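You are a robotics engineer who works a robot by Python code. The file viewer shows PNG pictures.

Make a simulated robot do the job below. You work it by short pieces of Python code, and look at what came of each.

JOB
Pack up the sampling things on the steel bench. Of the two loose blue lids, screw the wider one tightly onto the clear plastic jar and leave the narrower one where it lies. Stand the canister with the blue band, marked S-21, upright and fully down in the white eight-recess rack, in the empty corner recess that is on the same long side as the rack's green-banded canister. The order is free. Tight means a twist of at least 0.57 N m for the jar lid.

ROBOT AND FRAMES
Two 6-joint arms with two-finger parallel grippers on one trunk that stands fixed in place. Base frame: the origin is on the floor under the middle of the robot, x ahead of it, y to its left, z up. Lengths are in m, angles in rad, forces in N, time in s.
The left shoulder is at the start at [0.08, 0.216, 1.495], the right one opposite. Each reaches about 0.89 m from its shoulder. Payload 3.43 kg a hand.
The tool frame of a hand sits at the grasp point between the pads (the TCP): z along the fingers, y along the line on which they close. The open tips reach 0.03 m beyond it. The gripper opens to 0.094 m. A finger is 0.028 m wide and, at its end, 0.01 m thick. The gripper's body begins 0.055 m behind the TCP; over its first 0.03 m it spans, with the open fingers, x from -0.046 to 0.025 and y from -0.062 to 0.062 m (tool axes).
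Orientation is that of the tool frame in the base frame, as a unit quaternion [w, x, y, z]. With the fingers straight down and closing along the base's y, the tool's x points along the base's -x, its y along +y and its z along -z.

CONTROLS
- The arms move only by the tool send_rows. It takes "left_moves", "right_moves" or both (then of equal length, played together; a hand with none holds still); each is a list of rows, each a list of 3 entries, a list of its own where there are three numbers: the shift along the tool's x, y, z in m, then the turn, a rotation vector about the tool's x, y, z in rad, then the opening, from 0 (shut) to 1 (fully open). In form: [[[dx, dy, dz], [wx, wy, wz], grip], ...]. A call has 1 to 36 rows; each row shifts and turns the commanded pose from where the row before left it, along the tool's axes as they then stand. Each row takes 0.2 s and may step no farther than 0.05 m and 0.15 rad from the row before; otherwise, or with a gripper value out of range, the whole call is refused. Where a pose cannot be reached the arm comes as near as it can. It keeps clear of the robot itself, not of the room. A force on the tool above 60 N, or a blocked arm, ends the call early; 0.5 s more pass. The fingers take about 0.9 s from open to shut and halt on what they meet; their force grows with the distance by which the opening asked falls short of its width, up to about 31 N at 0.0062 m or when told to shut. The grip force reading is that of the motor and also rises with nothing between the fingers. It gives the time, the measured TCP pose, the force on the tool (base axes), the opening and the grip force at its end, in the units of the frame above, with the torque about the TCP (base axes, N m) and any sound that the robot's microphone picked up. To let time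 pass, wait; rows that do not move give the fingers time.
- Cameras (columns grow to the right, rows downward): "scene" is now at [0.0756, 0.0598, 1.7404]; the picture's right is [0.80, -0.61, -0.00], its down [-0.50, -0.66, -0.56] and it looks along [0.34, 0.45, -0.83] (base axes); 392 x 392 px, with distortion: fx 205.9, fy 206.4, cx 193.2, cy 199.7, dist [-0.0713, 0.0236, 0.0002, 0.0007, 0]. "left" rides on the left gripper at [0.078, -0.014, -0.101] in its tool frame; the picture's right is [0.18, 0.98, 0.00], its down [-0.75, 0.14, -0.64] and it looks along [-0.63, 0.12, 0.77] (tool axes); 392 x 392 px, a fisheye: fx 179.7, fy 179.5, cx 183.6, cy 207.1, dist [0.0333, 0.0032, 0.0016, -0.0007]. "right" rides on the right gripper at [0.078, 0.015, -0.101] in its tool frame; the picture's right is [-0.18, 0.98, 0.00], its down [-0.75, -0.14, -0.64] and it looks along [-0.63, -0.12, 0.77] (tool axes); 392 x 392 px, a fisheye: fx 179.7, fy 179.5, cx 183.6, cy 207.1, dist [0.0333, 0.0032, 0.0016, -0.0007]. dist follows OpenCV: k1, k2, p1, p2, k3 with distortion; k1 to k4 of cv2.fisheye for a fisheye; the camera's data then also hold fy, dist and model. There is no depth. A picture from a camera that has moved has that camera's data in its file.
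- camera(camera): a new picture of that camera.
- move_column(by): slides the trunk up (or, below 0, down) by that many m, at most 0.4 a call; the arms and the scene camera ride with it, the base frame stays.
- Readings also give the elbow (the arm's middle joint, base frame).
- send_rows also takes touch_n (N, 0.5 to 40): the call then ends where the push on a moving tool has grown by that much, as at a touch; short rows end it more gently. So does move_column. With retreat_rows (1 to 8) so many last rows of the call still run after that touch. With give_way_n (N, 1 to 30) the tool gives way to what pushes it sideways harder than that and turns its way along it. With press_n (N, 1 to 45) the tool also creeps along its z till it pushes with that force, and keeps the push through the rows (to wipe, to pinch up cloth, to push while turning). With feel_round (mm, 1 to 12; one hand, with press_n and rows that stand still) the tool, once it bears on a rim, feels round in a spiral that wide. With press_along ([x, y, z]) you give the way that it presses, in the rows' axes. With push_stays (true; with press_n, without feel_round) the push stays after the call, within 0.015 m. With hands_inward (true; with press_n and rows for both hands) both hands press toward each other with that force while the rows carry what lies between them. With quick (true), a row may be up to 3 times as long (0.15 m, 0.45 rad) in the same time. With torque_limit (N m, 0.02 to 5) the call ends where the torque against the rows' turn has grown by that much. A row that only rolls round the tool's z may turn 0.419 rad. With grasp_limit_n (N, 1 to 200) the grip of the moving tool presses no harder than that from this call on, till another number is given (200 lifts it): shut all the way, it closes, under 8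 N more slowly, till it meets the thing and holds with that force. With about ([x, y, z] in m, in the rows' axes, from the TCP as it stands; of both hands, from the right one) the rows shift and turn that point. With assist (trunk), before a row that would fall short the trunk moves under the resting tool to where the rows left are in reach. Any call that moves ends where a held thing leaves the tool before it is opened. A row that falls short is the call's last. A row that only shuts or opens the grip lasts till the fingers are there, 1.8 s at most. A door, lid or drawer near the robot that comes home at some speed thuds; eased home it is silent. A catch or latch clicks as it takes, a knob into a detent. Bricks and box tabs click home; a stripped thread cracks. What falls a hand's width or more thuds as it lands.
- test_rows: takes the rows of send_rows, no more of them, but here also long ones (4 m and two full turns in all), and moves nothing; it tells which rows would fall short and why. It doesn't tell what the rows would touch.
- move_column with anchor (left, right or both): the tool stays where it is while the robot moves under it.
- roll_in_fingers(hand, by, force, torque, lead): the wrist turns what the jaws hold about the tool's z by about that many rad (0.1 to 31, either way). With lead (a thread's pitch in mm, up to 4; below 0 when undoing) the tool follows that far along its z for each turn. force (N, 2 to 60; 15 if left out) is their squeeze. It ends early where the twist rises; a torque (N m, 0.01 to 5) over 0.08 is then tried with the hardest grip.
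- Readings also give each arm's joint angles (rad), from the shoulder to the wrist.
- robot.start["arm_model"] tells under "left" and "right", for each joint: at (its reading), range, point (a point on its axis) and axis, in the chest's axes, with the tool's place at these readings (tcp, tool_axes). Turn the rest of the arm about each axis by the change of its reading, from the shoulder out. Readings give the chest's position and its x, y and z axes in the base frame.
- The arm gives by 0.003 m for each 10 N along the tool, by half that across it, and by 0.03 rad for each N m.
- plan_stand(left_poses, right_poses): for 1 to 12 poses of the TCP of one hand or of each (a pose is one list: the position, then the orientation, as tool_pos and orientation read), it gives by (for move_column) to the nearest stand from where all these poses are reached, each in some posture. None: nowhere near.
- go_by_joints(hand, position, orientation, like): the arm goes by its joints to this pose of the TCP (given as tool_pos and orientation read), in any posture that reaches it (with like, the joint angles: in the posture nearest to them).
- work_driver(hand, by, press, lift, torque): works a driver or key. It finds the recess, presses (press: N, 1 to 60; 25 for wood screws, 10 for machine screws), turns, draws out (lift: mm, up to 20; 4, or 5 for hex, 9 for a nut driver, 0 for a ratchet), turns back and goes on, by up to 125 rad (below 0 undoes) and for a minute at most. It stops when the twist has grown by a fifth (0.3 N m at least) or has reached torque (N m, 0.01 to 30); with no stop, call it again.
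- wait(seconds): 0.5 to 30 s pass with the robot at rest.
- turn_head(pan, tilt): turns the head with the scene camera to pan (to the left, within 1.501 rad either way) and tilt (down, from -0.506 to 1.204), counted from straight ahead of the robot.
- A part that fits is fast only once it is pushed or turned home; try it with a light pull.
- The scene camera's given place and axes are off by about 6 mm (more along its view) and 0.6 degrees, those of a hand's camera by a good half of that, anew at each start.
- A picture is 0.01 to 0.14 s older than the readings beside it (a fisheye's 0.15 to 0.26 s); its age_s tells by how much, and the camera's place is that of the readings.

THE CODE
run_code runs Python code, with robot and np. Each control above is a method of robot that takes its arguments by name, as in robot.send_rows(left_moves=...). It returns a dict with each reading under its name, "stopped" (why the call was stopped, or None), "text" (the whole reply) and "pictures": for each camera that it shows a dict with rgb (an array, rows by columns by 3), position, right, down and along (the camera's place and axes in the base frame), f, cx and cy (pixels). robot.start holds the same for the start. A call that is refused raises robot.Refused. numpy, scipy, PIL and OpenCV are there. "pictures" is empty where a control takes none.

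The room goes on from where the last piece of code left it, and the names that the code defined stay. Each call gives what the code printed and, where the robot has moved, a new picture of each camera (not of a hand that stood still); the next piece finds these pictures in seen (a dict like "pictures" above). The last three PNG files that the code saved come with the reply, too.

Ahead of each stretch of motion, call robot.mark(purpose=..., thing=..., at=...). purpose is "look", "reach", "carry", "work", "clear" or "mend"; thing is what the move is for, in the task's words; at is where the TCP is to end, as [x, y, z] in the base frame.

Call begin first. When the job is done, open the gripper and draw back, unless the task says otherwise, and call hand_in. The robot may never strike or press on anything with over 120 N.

Request:
begin()

```text
The code runs in /workdir/runs/start0.
clock: 0.0
left_tool_pos: [0.2759, 0.8036, 1.153]
left_orientation: [0.0, 0.0, 1.0, 0.0]
left_wrist_force: [0.0, 0.1, 0.5]
left_torque: [0.01, 0.0, -0.06]
left_width: 0.0939
left_grasp_force: 0.1
left_joint angles: [1.25, 0.895, 0.0, 0.984, 0.0, -1.88, -1.25]
left_elbow: [0.1747, 0.505, 1.2961]
right_tool_pos: [0.6345, 0.0992, 1.2446]
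right_orientation: [0.0, 0.0, 1.0, 0.001]
right_wrist_force: [1.4, 0.5, -0.3]
right_torque: [-0.01, -0.01, -0.05]
right_width: 0.0939
right_grasp_force: 0.0
right_joint angles: [-0.517, 1.058, 0.0, 0.948, 0.0, -2.005, 0.517]
right_elbow: [0.3728, -0.0537, 1.3491]
trunk travel left (down, up): [-0.826, 0.014]
chest position: [0.0005, -0.0002, 1.4954]
chest axes: [[1.0, -0.0002, -0.0002], [0.0002, 1.0, -0.0002], [0.0002, 0.0002, 1.0]]
head pan, tilt: [0.92, 0.974]
at 0 s; pictures: scene, right, left
```

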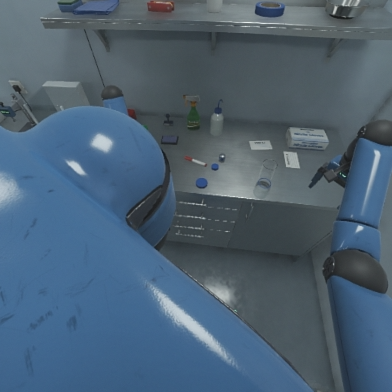

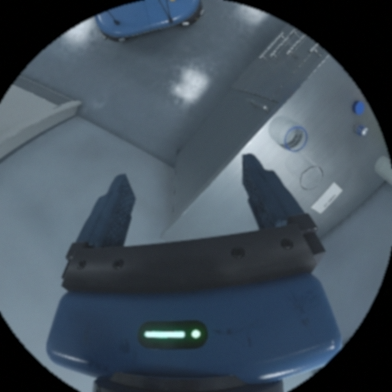

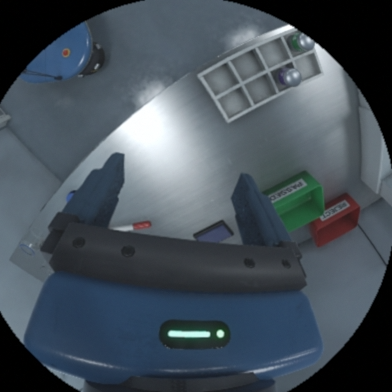

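```python
import cv2, json
from PIL import Image
s=robot.start
for k,v in s.items():
    if k not in('pictures','text'): print(k,v)
for c,p in s['pictures'].items():
    print(c,{k:v for k,v in p.items() if k!='rgb'})
    Image.fromarray(p['rgb']).resize((1176,1176),Image.BICUBIC).save(c+'.png')
```

```text
stopped None
clock 0.0
left_tool_pos [0.2759, 0.8036, 1.153]
left_orientation [0.0, 0.0, 1.0, 0.0]
left_wrist_force [0.0, 0.1, 0.5]
left_torque [0.01, 0.0, -0.06]
left_width 0.0939
left_grasp_force 0.1
left_joint angles [1.25, 0.895, 0.0, 0.984, 0.0, -1.88, -1.25]
left_elbow [0.1747, 0.505, 1.2961]
right_tool_pos [0.6345, 0.0992, 1.2446]
right_orientation [0.0, 0.0, 1.0, 0.001]
right_wrist_force [1.4, 0.5, -0.3]
right_torque [-0.01, -0.01, -0.05]
right_width 0.0939
right_grasp_force 0.0
right_joint angles [-0.517, 1.058, 0.0, 0.948, 0.0, -2.005, 0.517]
right_elbow [0.3728, -0.0537, 1.3491]
trunk travel left (down, up) [-0.826, 0.014]
chest position [0.0005, -0.0002, 1.4954]
chest axes [[1.0, -0.0002, -0.0002], [0.0002, 1.0, -0.0002], [0.0002, 0.0002, 1.0]]
head pan, tilt [0.92, 0.974]
arm_model {'left': {'at': [1.25, 0.89535, 0.0, 0.98419, 0.0, -1.87955, -1.24966], 'range': [[-1.8675, 1.8675], [-1.15192, 2.16421], [0.0, 0.0], [0.03491, 2.56563], [-2.86234, 2.86234], [-2.00713, 2.00713], [-3.00197, 3.00197]], 'point': [[0.0796, 0.2153, 0.1022], [0.0796, 0.2153, 0.0003], [0.1064, 0.2958, -0.0677], [0.1762, 0.5057, -0.1974], [0.2103, 0.6083, -0.2017], [0.2751, 0.8035, -0.136], [0.2751, 0.8035, -0.206]], 'axis': [[-0.0002, -0.0002, 1.0], [0.949, -0.3153, 0.0002], [0.0, 0.0, 0.0], [0.949, -0.3153, 0.0002], [-0.3004, -0.904, -0.3042], [0.949, -0.3153, 0.0002], [-0.0003, -0.0003, 1.0]], 'slides': [False, False, False, False, False, False, False], 'tcp': [0.2752, 0.8036, -0.341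], 'tool_axes': [[-1.0, -0.0003, -0.0003], [-0.0003, 1.0, 0.0003], [0.0003, 0.0003, -1.0]]}, 'right': {'at': [-0.51609, 1.05837, 0.0, 0.94789, 0.0, -2.00626, 0.51627], 'range': [[-1.8675, 1.8675], [-1.15192, 2.16421], [0.0, 0.0], [0.03491, 2.56563], [-2.86234, 2.86234], [-2.00713, 2.00713], [-3.00197, 3.00197]], 'point': [[0.0796, -0.216, 0.1021], [0.0796, -0.216, 0.0002], [0.1621, -0.1692, -0.0531], [0.3702, -0.0511, -0.1451], [0.4639, 0.0021, -0.1358], [0.6342, 0.0987, -0.0446], [0.6342, 0.0987, -0.1146]], 'axis': [[0.0002, 0.0002, -1.0], [0.4935, -0.8698, -0.0001], [0.0, 0.0, 0.0], [0.4935, -0.8698, -0.0001], [0.7885, 0.4473, 0.4222], [0.4935, -0.8698, 0.0], [0.0003, 0.0002, -1.0]], 'slides': [False, False, False, False, False, False, False], 'tcp': [0.6343, 0.0987, -0.2496], 'tool_axes': [[-1.0, 0.0003, -0.0003], [0.0003, 1.0, 0.0002], [0.0003, 0.0002, -1.0]]}}
scene {'position': array([0.0756, 0.0598, 1.7404]), 'right': array([ 7.956e-01, -6.058e-01, -1.000e-04]), 'down': array([-0.5009, -0.6579, -0.5624]), 'along': array([ 0.3406,  0.4475, -0.8269]), 'f': 205.9, 'cx': 193.2, 'cy': 199.7, 'fy': 206.4, 'dist': array([-0.0713,  0.0236,  0.0002,  0.0007,  0.    ]), 'model': 'radial', 'age_s': 0.033}
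right {'position': array([0.5567, 0.1144, 1.3462]), 'right': array([ 1.841e-01,  9.829e-01, -9.000e-04]), 'down': array([ 0.7528, -0.1404,  0.643 ]), 'along': array([ 0.6319, -0.119 , -0.7659]), 'f': 179.7, 'cx': 183.6, 'cy': 207.1, 'fy': 179.5, 'dist': array([ 0.0333,  0.0032,  0.0016, -0.0007]), 'model': 'fisheye', 'age_s': 0.175}
left {'position': array([0.1981, 0.7914, 1.2549]), 'right': array([-0.1841,  0.9829, -0.0012]), 'down': array([0.753 , 0.1418, 0.6425]), 'along': array([ 0.6317,  0.1174, -0.7663]), 'f': 179.7, 'cx': 183.6, 'cy': 207.1, 'fy': 179.5, 'dist': array([ 0.0333,  0.0032,  0.0016, -0.0007]), 'model': 'fisheye', 'age_s': 0.209}
at 0 s; pictures: scene.png, right.png, left.png
```

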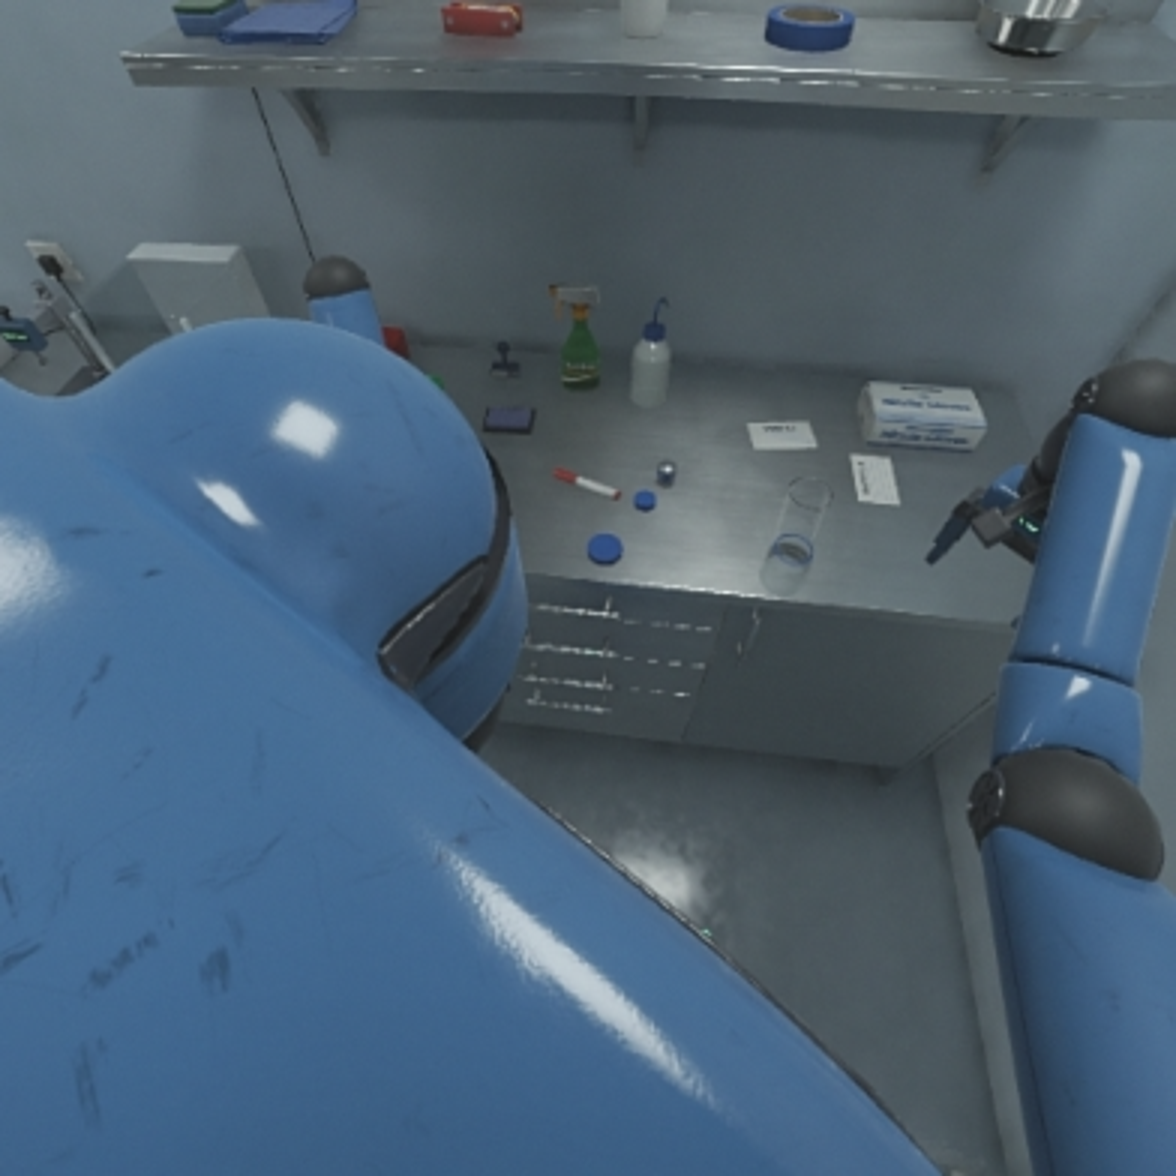

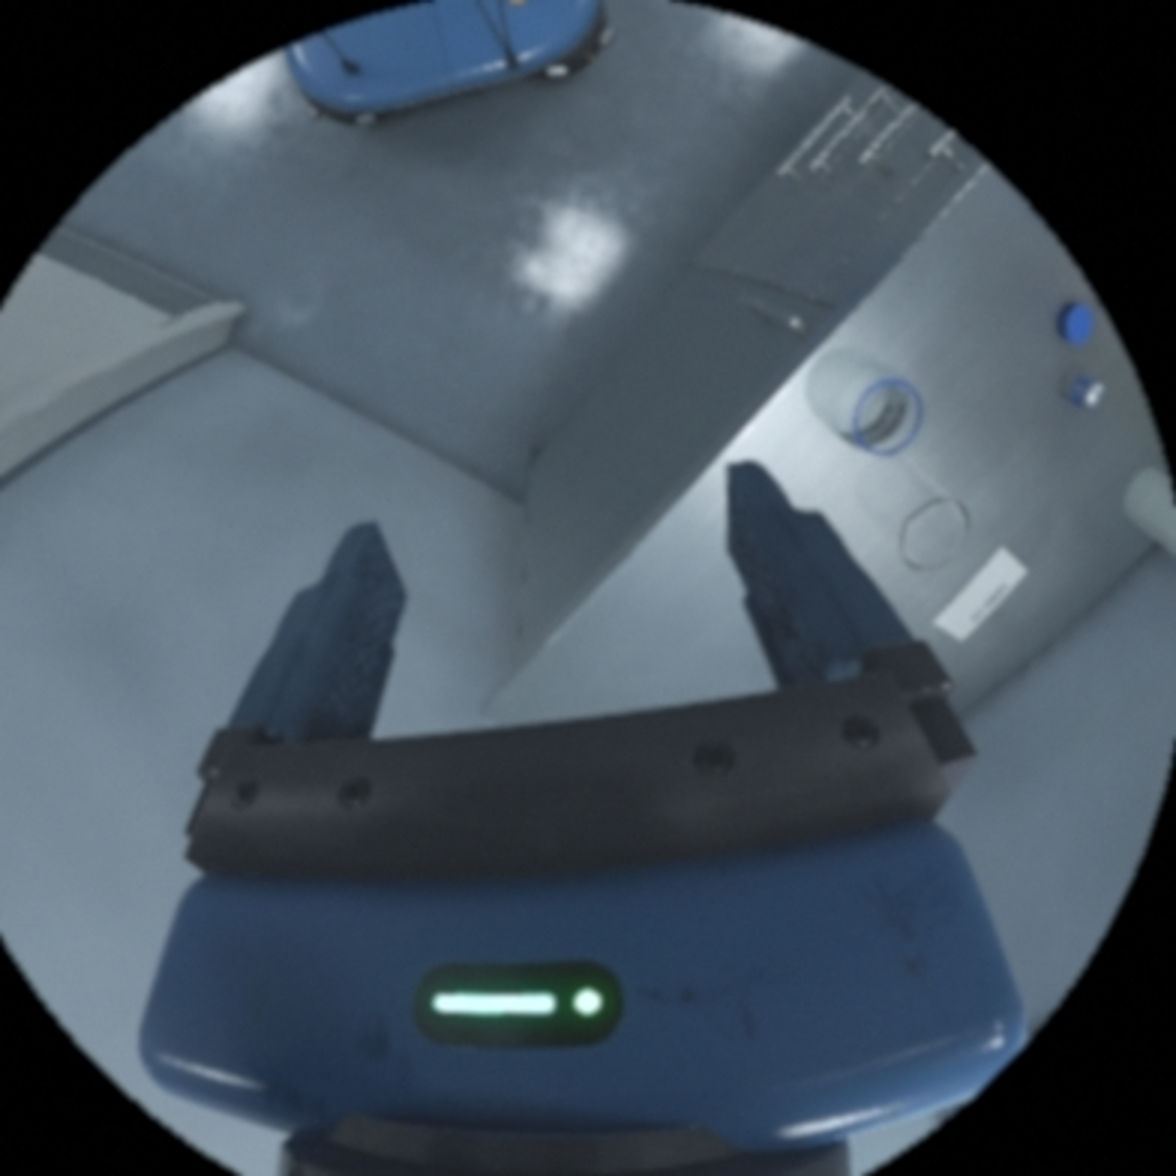

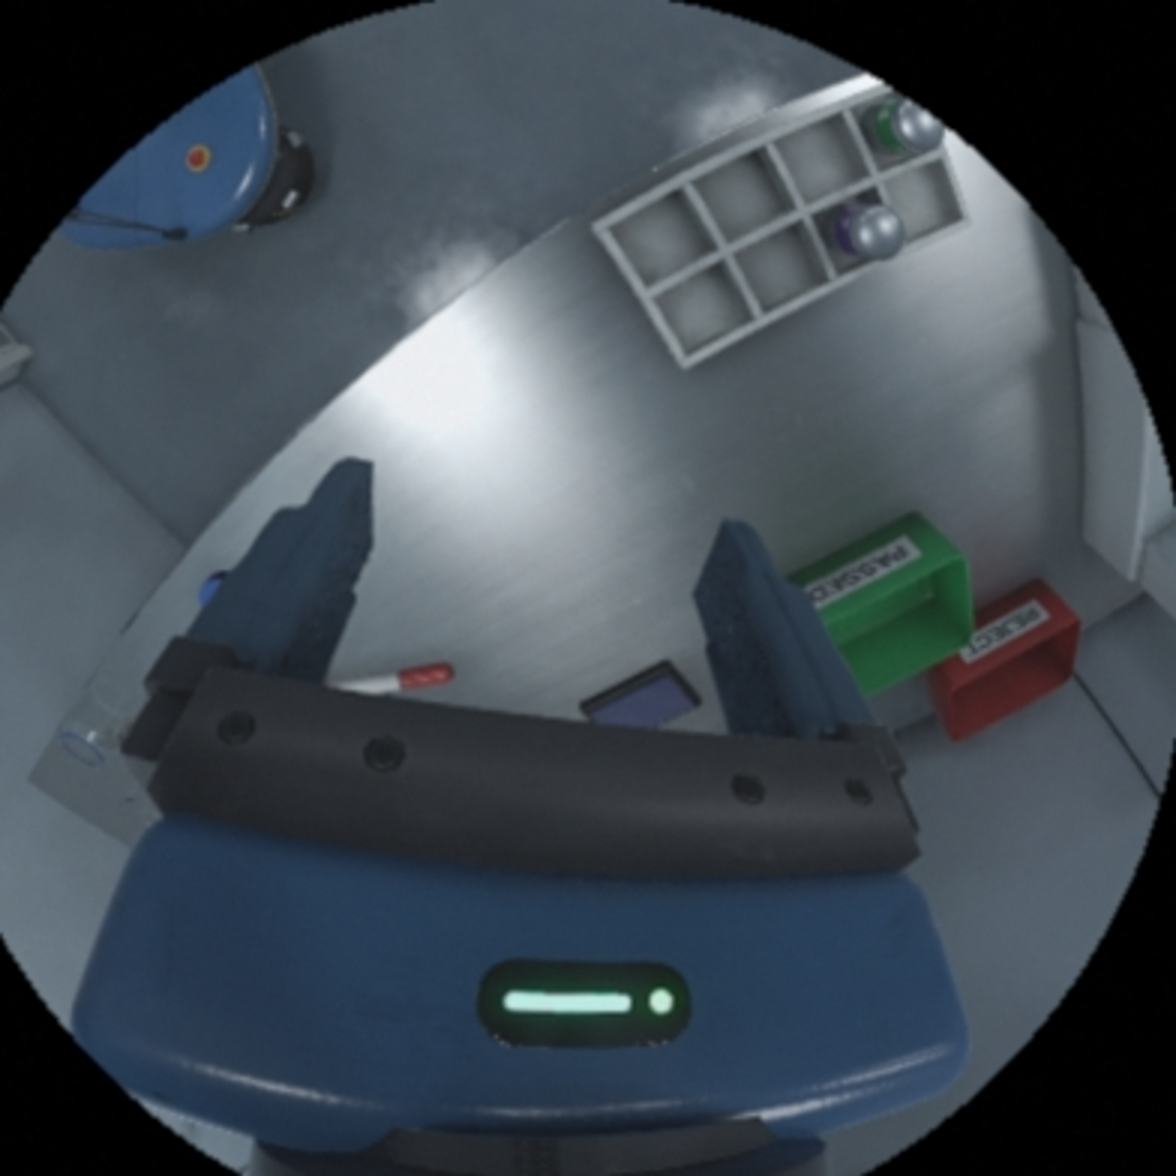

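```python
from scipy.spatial.transform import Rotation as Rot
from scipy.optimize import least_squares
def K(p): return np.array([[p['f'],0,p['cx']],[0,p['fy'],p['cy']],[0,0,1.]])
def CR(p):
    R=np.stack([p['right'],p['down'],p['along']],1).astype(float)
    u,_,vt=np.linalg.svd(R); return u@vt
def ray(p,uv):
    pt=np.array([[uv]],float)
    if p['model']=='fisheye':
        x=(uv[0]-p['cx'])/p['f']; y=(uv[1]-p['cy'])/p['fy']; td=np.hypot(x,y); k=p['dist']; t=td
        for _ in range(20): t=td/(1+k[0]*t**2+k[1]*t**4+k[2]*t**6+k[3]*t**8)
        d=np.array([x/td*np.sin(t),y/td*np.sin(t),np.cos(t)])
    else:
        n=cv2.undistortPoints(pt,K(p),np.array(p['dist'],float))[0,0]; d=np.array([n[0],n[1],1.])
    d=CR(p)@d; return np.array(p['position'],float),d/np.linalg.norm(d)
def proj(p,X):
    X=np.atleast_2d(X); c=(X-p['position'])@CR(p); k=p['dist']
    if p['model']=='fisheye':
        r=np.hypot(c[:,0],c[:,1])+1e-12; t=np.arctan2(r,c[:,2]); td=t*(1+k[0]*t**2+k[1]*t**4+k[2]*t**6+k[3]*t**8)
        return np.stack([p['cx']+p['f']*td*c[:,0]/r,p['cy']+p['fy']*td*c[:,1]/r],1)
    return cv2.projectPoints(c,np.zeros(3),np.zeros(3),K(p),np.array(k,float))[0][:,0]
def onz(p,uv,z):
    o,d=ray(p,uv); return o+d*(z-o[2])/d[2]
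def tri(*obs):
    A=np.zeros((3,3));b=np.zeros(3);rs=[ray(p,uv) for p,uv in obs]
    for o,d in rs:
        M=np.eye(3)-np.outer(d,d);A+=M;b+=M@o
    X=np.linalg.solve(A,b); return X,[round(float(np.linalg.norm(np.cross(X-o,d))),4) for o,d in rs]
def zoom(p,box,name,sc=None,pts=None,gain=None,grid=10):
    x0,y0,x1,y1=box; sc=sc or int(1100/max(x1-x0,y1-y0))
    im=p['rgb'][y0:y1,x0:x1].astype(np.float32)
    if gain:
        lo,hi=np.percentile(im,[0.5,99.5]); im=(im-lo)/(hi-lo)*255
    im=np.clip(cv2.resize(im,None,fx=sc,fy=sc,interpolation=cv2.INTER_CUBIC),0,255).astype(np.uint8).copy()
    f=lambda u,v:(int(round((u-x0+.5)*sc-.5)),int(round((v-y0+.5)*sc-.5)))
    for u in range((x0//grid+1)*grid,x1,grid):
        a=f(u,y0)[0]; cv2.line(im,(a,0),(a,10),(255,255,0),1); cv2.putText(im,str(u),(a-14,24),0,.45,(255,255,0),1)
    for v in range((y0//grid+1)*grid,y1,grid):
        a=f(x0,v)[1]; cv2.line(im,(0,a),(10,a),(255,255,0),1); cv2.putText(im,str(v),(12,a+5),0,.45,(255,255,0),1)
    if pts is not None:
        for u,v in pts: cv2.circle(im,f(u,v),1,(255,0,0),-1)
    Image.fromarray(im).save(name); print(name,'box',box,'scale',sc)
P0=robot.start['pictures']
zoom(P0['scene'],(180,135,290,210),'a.png',gain=1)
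zoom(P0['right'],(255,85,385,215),'b.png',gain=1)
zoom(P0['left'],(185,15,335,135),'c.png')
np.set_printoptions(precision=4,suppress=True)
```

```text
a.png box (180, 135, 290, 210) scale 10
b.png box (255, 85, 385, 215) scale 8
c.png box (185, 15, 335, 135) scale 7
at 0 s; pictures: a.png, b.png, c.png
```

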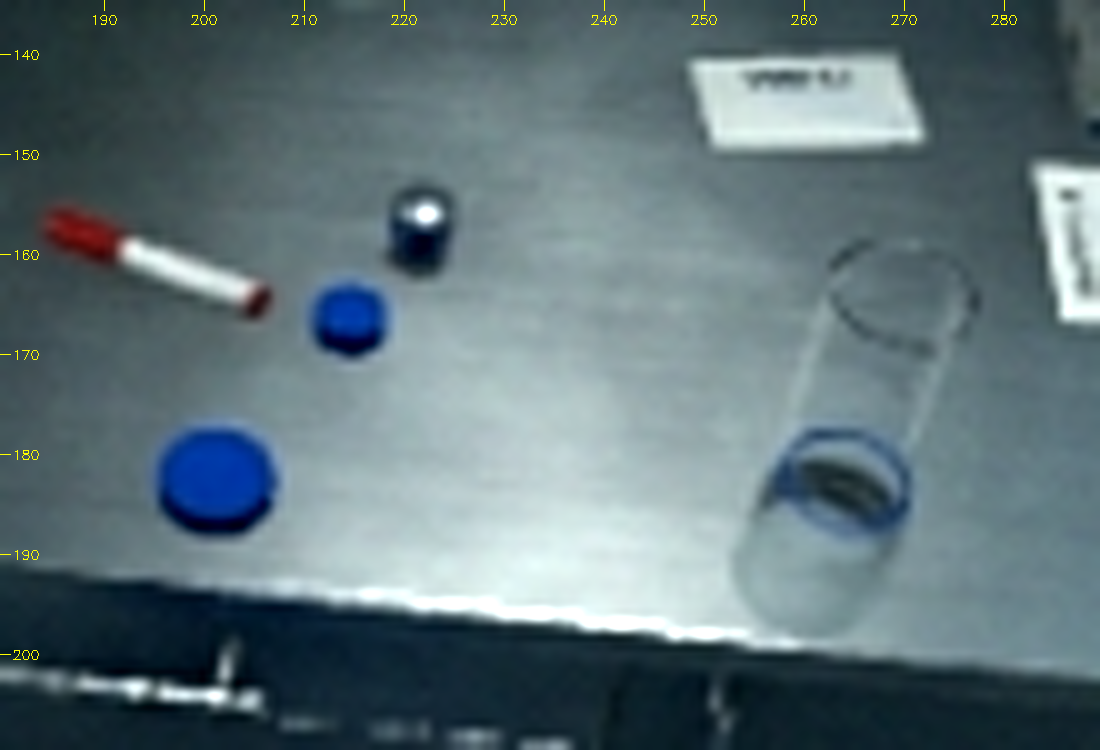

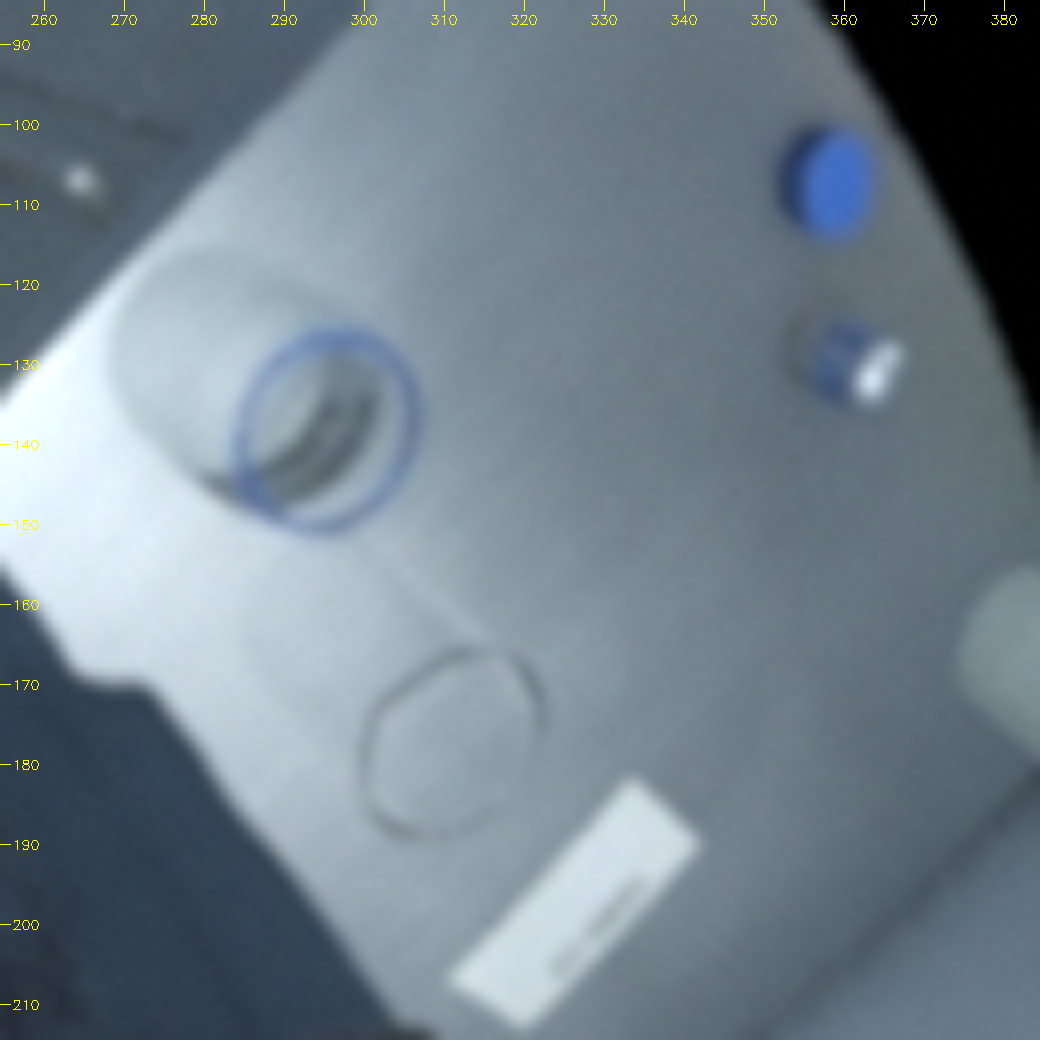

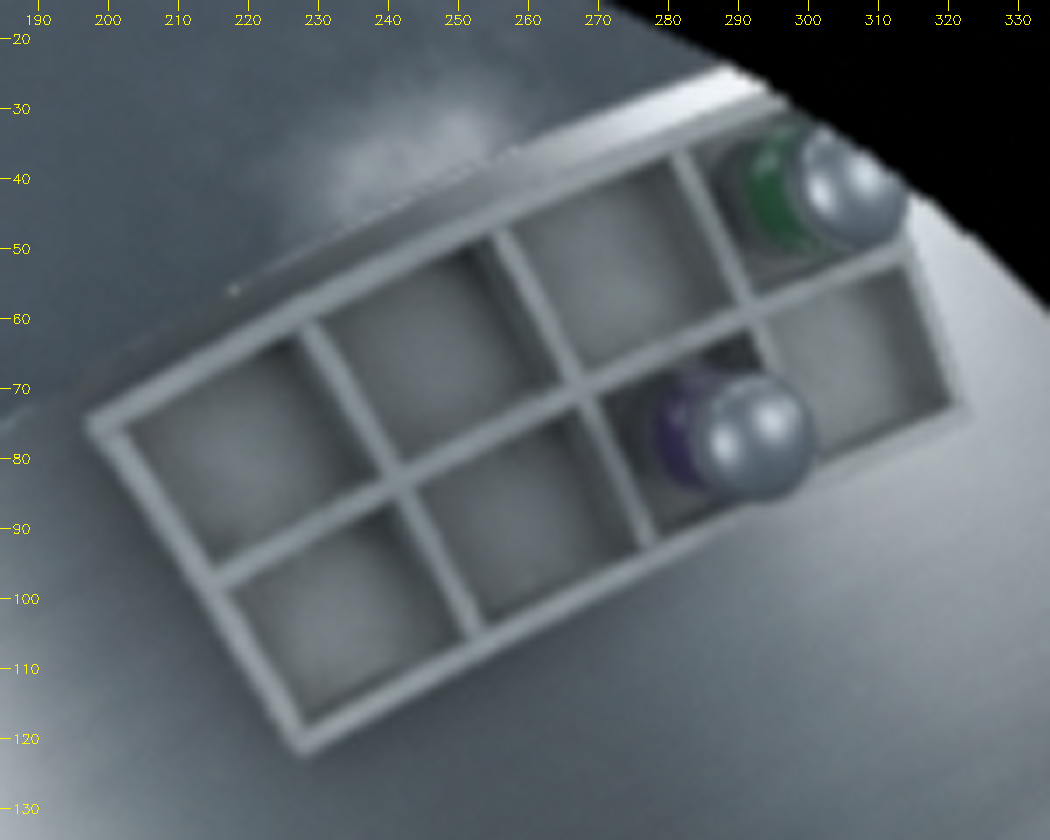

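```python
S,Rr,L=P0['scene'],P0['right'],P0['left']
print('small lid top',tri((S,(214.6,165.8)),(Rr,(359.3,107.6))))
print('can top',tri((S,(222,155.7)),(Rr,(364.5,131))))
print('jar ring',tri((S,(264.2,182.8)),(Rr,(295.7,138.3))))
print('beaker top',tri((S,(270,164)),(Rr,(311,177.5))))
for a,b in [((248.5,140.5),(342.3,190)),((269.3,139.7),(320,213.3)),((272.3,148.8),(310.3,207)),((251,149.7),(333.5,181.5))]:
    print('card',tri((S,a),(Rr,b)))
print('marker end',tri((S,(184.3,156.3)),(L,(151,224))))
print('jar ring 3',tri((S,(264.2,182.8)),(Rr,(295.7,138.3)),(L,(27,248.5))))
zoom(L,(0,180,160,290),'a.png',gain=1)
zoom(S,(100,80,350,215),'b.png')
zoom(L,(180,150,380,270),'c.png')
```

```text
small lid top (array([0.63  , 0.5997, 0.9348]), [0.0007, 0.0007])
can top (array([0.6924, 0.6146, 0.96  ]), [0.0013, 0.0013])
jar ring (array([0.6928, 0.3322, 1.0076]), [0.0012, 0.0012])
beaker top (array([0.7949, 0.3894, 1.0175]), [0.0027, 0.0027])
card (array([0.9386, 0.6432, 0.9199]), [0.003, 0.003])
card (array([1.0501, 0.5744, 0.915 ]), [0.0051, 0.0051])
card (array([1.0025, 0.5097, 0.9154]), [0.0038, 0.0038])
card (array([0.8921, 0.578 , 0.9201]), [0.002, 0.002])
marker end (array([0.5511, 0.7682, 0.9196]), [0.0016, 0.0016])
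jar ring 3 (array([0.6987, 0.3376, 0.9951]), [0.0045, 0.002, 0.0034])
a.png box (0, 180, 160, 290) scale 6
b.png box (100, 80, 350, 215) scale 4
c.png box (180, 150, 380, 270) scale 5
at 0 s; pictures: a.png, b.png, c.png
```

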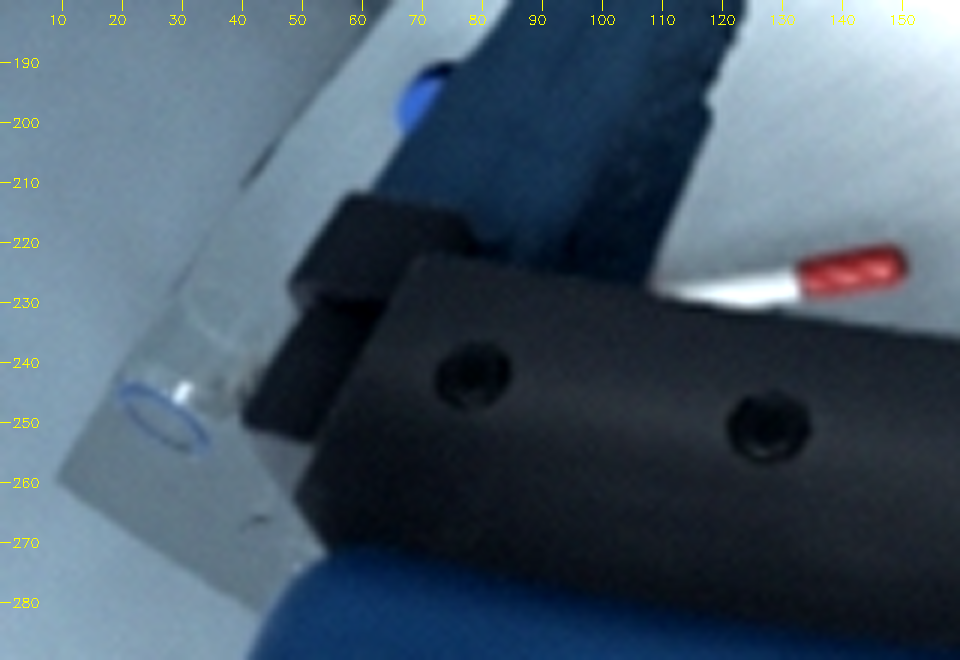

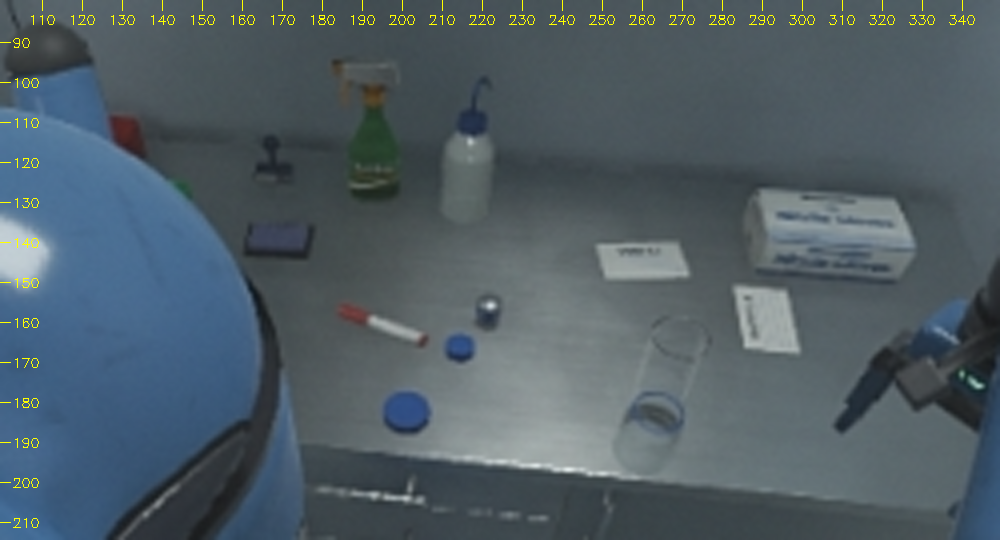

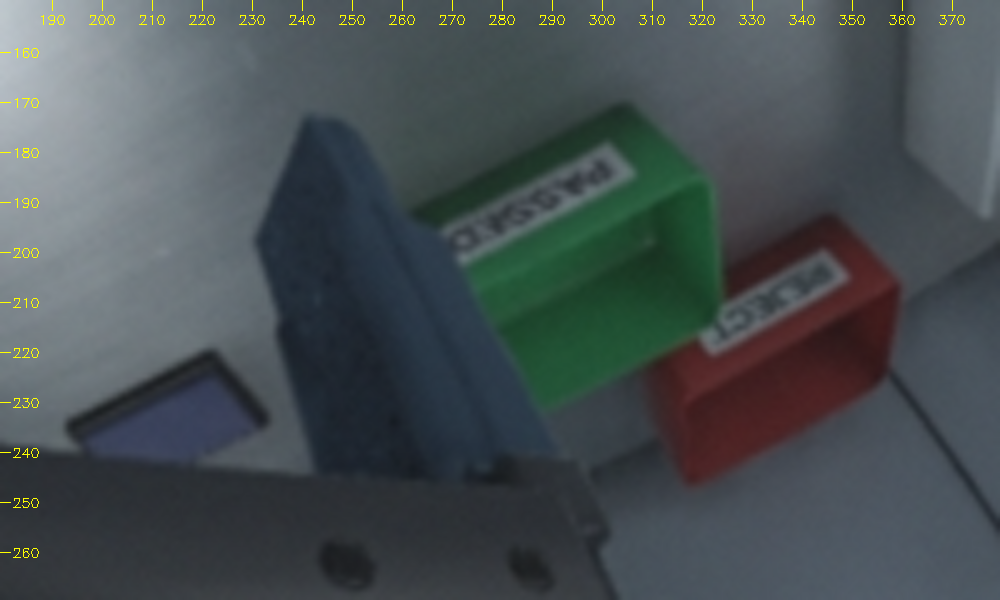

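```python
def topview(p,z,x0,x1,y0,y1,res):
    xs=np.arange(x0,x1,res); ys=np.arange(y1,y0,-res)
    X,Y=np.meshgrid(xs,ys); Pt=np.stack([X.ravel(),Y.ravel(),np.full(X.size,z)],1)
    uv=proj(p,Pt).astype(np.float32).reshape(len(ys),len(xs),2)
    im=cv2.remap(p['rgb'],uv[...,0],uv[...,1],cv2.INTER_CUBIC)
    return np.ascontiguousarray(np.clip(im,0,255).astype(np.uint8))
def topsave(p,z,x0,x1,y0,y1,name,g=0.1,n=1000):
    res=max(x1-x0,y1-y0)/n
    im=topview(p,z,x0,x1,y0,y1,res)
    for x in np.arange(np.ceil(x0/g)*g,x1,g):
        a=int((x-x0)/res); cv2.putText(im,'%.2f'%x,(a-15,14),0,.45,(255,255,0),1)
        for y in np.arange(np.ceil(y0/g)*g,y1,g):
            b=int((y1-y)/res); cv2.drawMarker(im,(a,b),(255,255,0),0,5)
    for y in np.arange(np.ceil(y0/g)*g,y1,g):
        cv2.putText(im,'%.2f'%y,(2,int((y1-y)/res)+4),0,.45,(255,255,0),1)
    Image.fromarray(im).save(name)
for p,n in((S,'a.png'),(Rr,'b.png'),(L,'c.png')): topsave(p,0.915,-0.1,1.3,0,1.4,n)
print('big lid',onz(S,(201.3,182),0.93),np.linalg.norm(onz(S,(195.3,182),0.93)-onz(S,(207.3,182),0.93)))
print('small',np.linalg.norm(onz(S,(210.8,166),0.93)-onz(S,(218.4,166),0.93)))
print('can',np.linalg.norm(onz(S,(218.5,156),0.955)-onz(S,(225.3,156),0.955)))
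print('ring',np.linalg.norm(onz(S,(257.3,182),1.005)-onz(S,(271,183.5),1.005)))
for uv in[(197,75),(227.5,122.5),(323,73.5),(218,80)]: print(onz(L,uv,0.94))
for uv in[(180,191.5),(250,198.5),(290,202.5),(335,207)]: print('edge',onz(S,uv,0.915))
```

```text
big lid [0.5074 0.5595 0.93  ] 0.06070723408631938
small 0.040870256839585624
can 0.03693735893732526
ring 0.06307352758146818
[0.1863 0.8103 0.94  ]
[0.2539 0.8794 0.94  ]
[0.1011 1.0291 0.94  ]
[0.1865 0.8448 0.94  ]
edge [0.3931 0.5856 0.915 ]
edge [0.6409 0.3439 0.915 ]
edge [0.7808 0.2078 0.915 ]
edge [0.939  0.0542 0.915 ]
at 0 s; pictures: a.png, b.png, c.png
```

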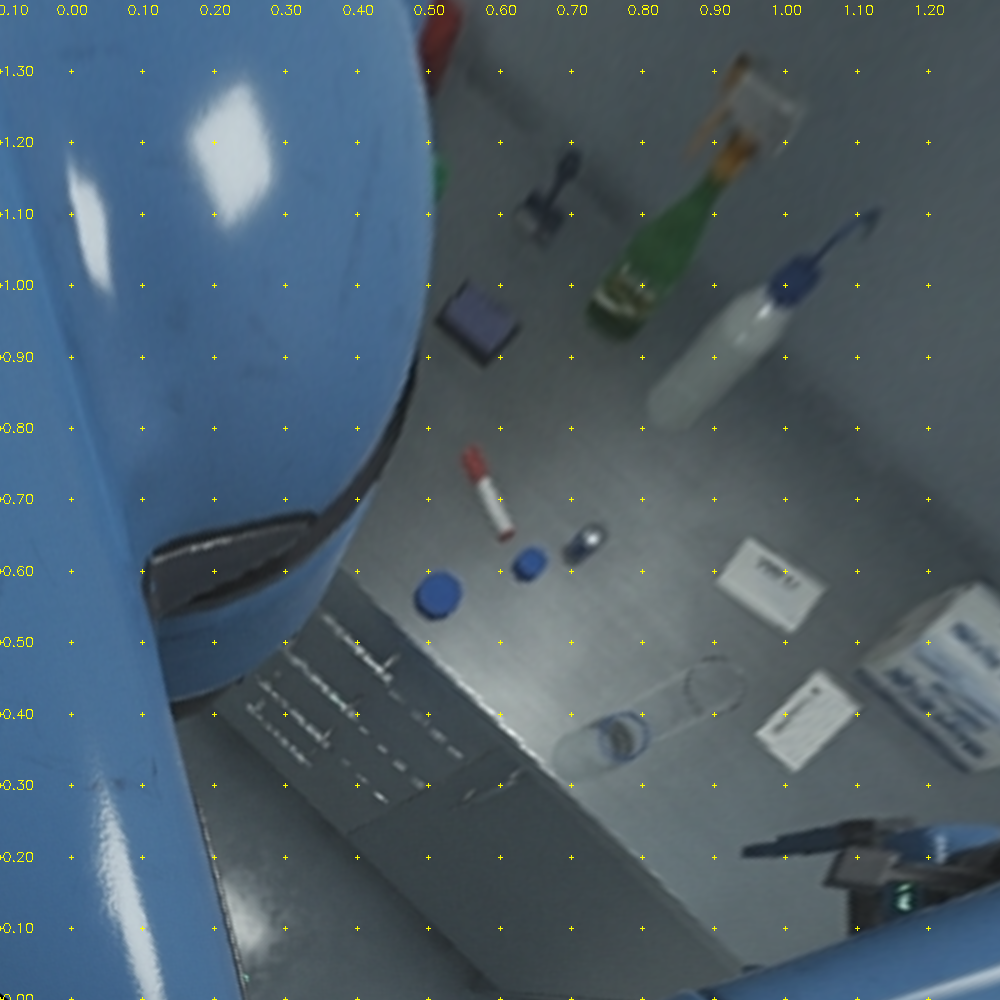

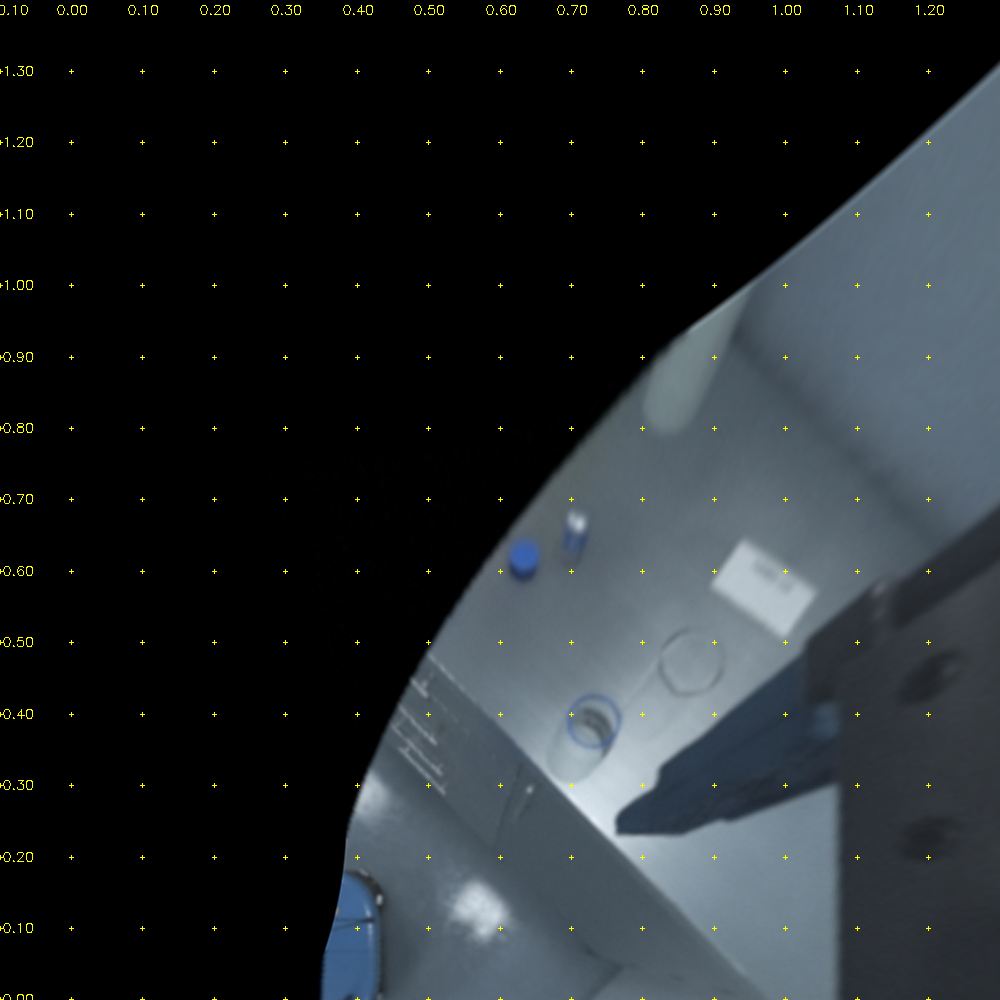

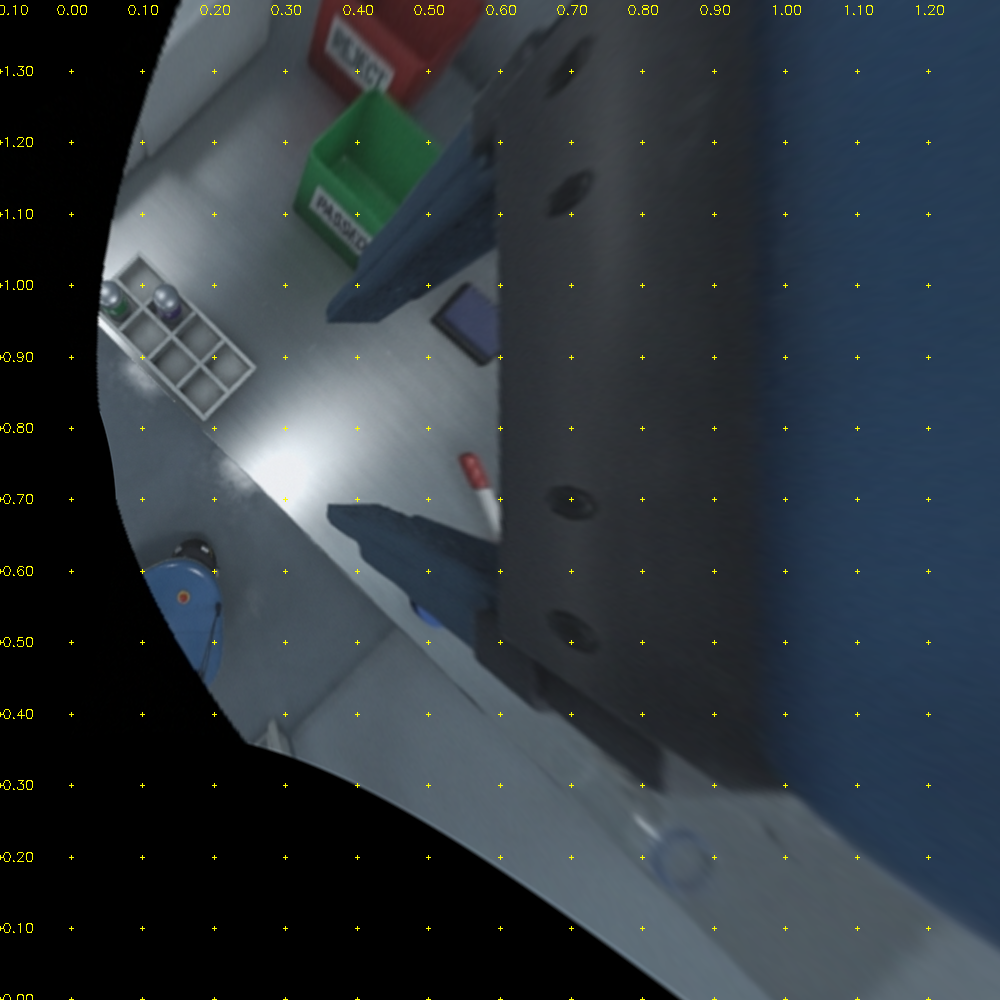

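```python
AM=robot.start['arm_model']
def fk(h,q,cz):
    m=AM[h]; R=np.eye(3); t=np.zeros(3); pts=[]
    for i in range(7):
        a=np.array(m['axis'][i]); p=np.array(m['point'][i]); pts.append(R@p+t)
        if np.linalg.norm(a)<.5: continue
        Ri=Rot.from_rotvec(a/np.linalg.norm(a)*(q[i]-m['at'][i])).as_matrix()
        t=R@(p-Ri@p)+t; R=R@Ri
    c=np.array([0.0005,-0.0002,cz-0.0013])
    return R@np.array(m['tcp'])+t+c, R@np.array(m['tool_axes']).T, np.array(pts)+c
IDX=[0,1,3,4,5,6]
def ik(h,p,R,cz,q0=None,lim=True):
    m=AM[h]; q0=np.array(m['at'] if q0 is None else q0,float); rg=np.array(m['range'])[IDX].copy()
    if not lim: rg[4]=[-3,3]; rg[5]=[-9,9]
    def f(x):
        q=np.zeros(7); q[IDX]=x; a,B,_=fk(h,q,cz)
        return np.r_[a-p,0.2*Rot.from_matrix(B@R.T).as_rotvec()]
    r=least_squares(f,np.clip(q0[IDX],rg[:,0]+1e-3,rg[:,1]-1e-3),bounds=(rg[:,0],rg[:,1]))
    q=np.zeros(7); q[IDX]=r.x; return q,np.linalg.norm(r.fun)
RD=np.diag([-1.,1,-1])
def Rz(a): return Rot.from_rotvec([0,0,a]).as_matrix()
def Ry(a): return Rot.from_rotvec([0,a,0]).as_matrix()
def Rside(az,tilt):  # camera up, fingers along az, dipping by tilt
    z=np.array([np.cos(az)*np.cos(tilt),np.sin(az)*np.cos(tilt),-np.sin(tilt)])
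    x=np.array([np.cos(az)*np.sin(tilt),np.sin(az)*np.sin(tilt),np.cos(tilt)])
    return np.stack([x,np.cross(z,x),z],1)
def quat(R):
    q=Rot.from_matrix(R).as_quat(); return [float(q[3]),*map(float,q[:3])]
def mat(q): return Rot.from_quat([*q[1:],q[0]]).as_matrix()
JAR=np.array([0.694,0.333,0.915])
az=np.arctan2(0.333+0.216,0.694-0.08)
for cz in[1.26,1.28,1.30,1.32,1.34,1.36]:
    print('cz',cz)
    for nm,p in[('lid',[.507,.56,.947]),('lid up',[.507,.56,1.0]),('jar',[.694,.333,1.027]),('jar up',[.694,.333,1.05])]:
        q,e=ik('left',np.array(p),RD,cz,lim=False); print('  ',nm,q.round(2),round(e,4))
    for t in[0.1,0.25,0.4]:
        R=Rside(az,t); p=JAR+[0,0,0.04]-0.012*R[:,2]
        q,e=ik('right',p,R,cz,[-.7,.6,0,.4,0,0,2.9],lim=False); print('   right',t,q.round(2),round(e,4))
```

```text
cz 1.26
   lid [ 0.68  0.71  0.    1.45 -0.   -2.16 -0.68] 0.0
   lid up [ 0.68  0.78  0.    1.49 -0.   -2.27 -0.68] 0.0
   jar [ 0.19  1.04  0.    1.05  0.   -2.09 -0.19] 0.0
   jar up [ 0.19  1.07  0.    1.06  0.   -2.13 -0.19] 0.0
   right 0.1 [-0.73  0.84  0.    0.62  0.17  0.    2.98] 0.0
   right 0.25 [-0.73  0.85  0.    0.72 -0.   -0.25  3.14] 0.0
   right 0.4 [-0.73  0.89  0.    0.74 -0.   -0.45  3.14] 0.0
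cz 1.28
   lid [ 0.68  0.68  0.    1.43 -0.   -2.11 -0.68] 0.0
   lid up [ 0.68  0.75  0.    1.48 -0.   -2.23 -0.68] 0.0
   jar [ 0.19  1.01  0.    1.04  0.   -2.05 -0.19] 0.0
   jar up [ 0.19  1.04  0.    1.05  0.   -2.09 -0.19] 0.0
   right 0.1 [-0.73  0.89  0.    0.47  0.    0.11  3.14] 0.0
   right 0.25 [-0.73  0.87  0.    0.62 -0.   -0.17  3.14] 0.0
   right 0.4 [-0.73  0.9   0.    0.65 -0.   -0.38  3.14] 0.0
cz 1.3
   lid [ 0.68  0.66  0.    1.4  -0.   -2.06 -0.68] 0.0
   lid up [ 0.68  0.72  0.    1.46 -0.   -2.19 -0.68] 0.0
   jar [ 0.19  0.98  0.    1.03  0.   -2.01 -0.19] 0.0
   jar up [ 0.19  1.01  0.    1.04  0.   -2.06 -0.19] 0.0
   right 0.1 [-0.73  0.98  0.    0.22  0.    0.26  3.14] 0.0035
   right 0.25 [-0.73  0.91  0.    0.47 -0.01 -0.06  3.15] 0.0
   right 0.4 [-0.73  0.93  0.    0.53 -0.   -0.29  3.14] 0.0
cz 1.32
   lid [ 0.68  0.64  0.    1.37 -0.   -2.01 -0.68] 0.0
   lid up [ 0.68  0.7   0.    1.44 -0.   -2.14 -0.68] 0.0
   jar [ 0.19  0.96  0.    1.01  0.   -1.97 -0.19] 0.0
   jar up [ 0.19  0.99  0.    1.03  0.   -2.02 -0.19] 0.0
   right 0.1 [-0.73  0.96  0.    0.22  0.    0.27  3.14] 0.0124
   right 0.25 [-0.73  1.    0.    0.22  0.    0.1   3.14] 0.0032
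   right 0.4 [-0.73  1.01  0.    0.3  -0.   -0.14  3.14] 0.0
cz 1.34
   lid [ 0.68  0.62  0.    1.34 -0.   -1.96 -0.68] 0.0
   lid up [ 0.68  0.67  0.    1.42 -0.   -2.09 -0.68] 0.0
   jar [ 0.19  0.94  0.    0.99  0.   -1.93 -0.19] 0.0
   jar up [ 0.19  0.96  0.    1.01  0.   -1.98 -0.19] 0.0
   right 0.1 [-0.73  0.94  0.    0.22  0.    0.27  3.14] 0.0217
   right 0.25 [-0.73  0.98  0.    0.22  0.    0.11  3.14] 0.0122
   right 0.4 [-0.73  1.02  0.    0.22 -0.   -0.07  3.15] 0.0079
cz 1.36
   lid [ 0.68  0.61  0.    1.3  -0.   -1.91 -0.68] 0.0
   lid up [ 0.68  0.65  0.    1.39 -0.   -2.04 -0.68] 0.0
   jar [ 0.19  0.92  0.    0.96  0.   -1.88 -0.19] 0.0
   jar up [ 0.19  0.94  0.    0.99  0.   -1.94 -0.19] 0.0
   right 0.1 [-0.73  0.92  0.    0.22  0.    0.27  3.14] 0.0312
   right 0.25 [-0.73  0.96  0.    0.22  0.    0.12  3.14] 0.0216
   right 0.4 [-0.73  1.    0.    0.22 -0.01 -0.05  3.15] 0.0167
at 0 s; pictures: none, as the robot has not moved
```

```python
from scipy.spatial.transform import Slerp
from scipy.interpolate import CubicSpline, PchipInterpolator
st=dict(robot.start)
def upd(r):
    for k,v in r.items():
        if k not in('pictures',): st[k]=v
    return r
def pose(h): return np.array(st[h+'_tool_pos'],float),mat(st[h+'_orientation'])
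def bez(C,s):
    C=[np.array(c,float) for c in C]
    while len(C)>1: C=[(1-s)*a+s*b for a,b in zip(C[:-1],C[1:])]
    return C[0]
def ease(n,r=0.3):
    t=(np.arange(n)+.5)/n; v=np.minimum(1,np.minimum(t,1-t)/r); v=np.sin(v*np.pi/2); s=np.cumsum(v); return s/s[-1]
def slerp(R0,R1,s): return R0@Rot.from_rotvec(s*Rot.from_matrix(R0.T@R1).as_rotvec()).as_matrix()
def torows(p,R,poses,grips):
    rows=[]
    for (p1,R1),g in zip(poses,grips):
        rows.append([(R.T@(p1-p)).tolist(),Rot.from_matrix(R.T@R1).as_rotvec().tolist(),float(g)]); p,R=p1,R1
    return rows
def path(h,ctrl,R1,n,g0,g1=None,rend=1.0,start=None):
    p,R=start or pose(h); g1=g0 if g1 is None else g1; ss=ease(n)
    poses=[(bez([p]+list(ctrl),s),slerp(R,R1,min(1,s/rend))) for s in ss]
    rows=torows(p,R,poses,[g0+(g1-g0)*s for s in ss])
    print('max step',max(np.linalg.norm(r[0]) for r in rows).round(4),max(np.linalg.norm(r[1]) for r in rows).round(3))
    return rows
def Rdown(psi): return Rz(psi)@RD
rows1=path('left',[[0.47,0.60,1.14],[0.507,0.56,1.02]],Rdown(1.8),18,1.0)
print(robot.test_rows(left_moves=rows1)['text'])
R=Rside(az,0.3)@Rz(np.pi)
print(robot.plan_stand(left_poses=[[.694,.333,1.035]+quat(Rdown(2.3))],right_poses=[list(JAR+[0,0,0.04]-0.017*R[:,2])+quat(R)])['text'])
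zoom(S,(295,115,392,215),'a.png',gain=1)
```

```text
max step 0.0332 0.128
every row is in reach
by: None
a.png box (295, 115, 392, 215) scale 11
at 0 s; pictures: scene, a.png
```

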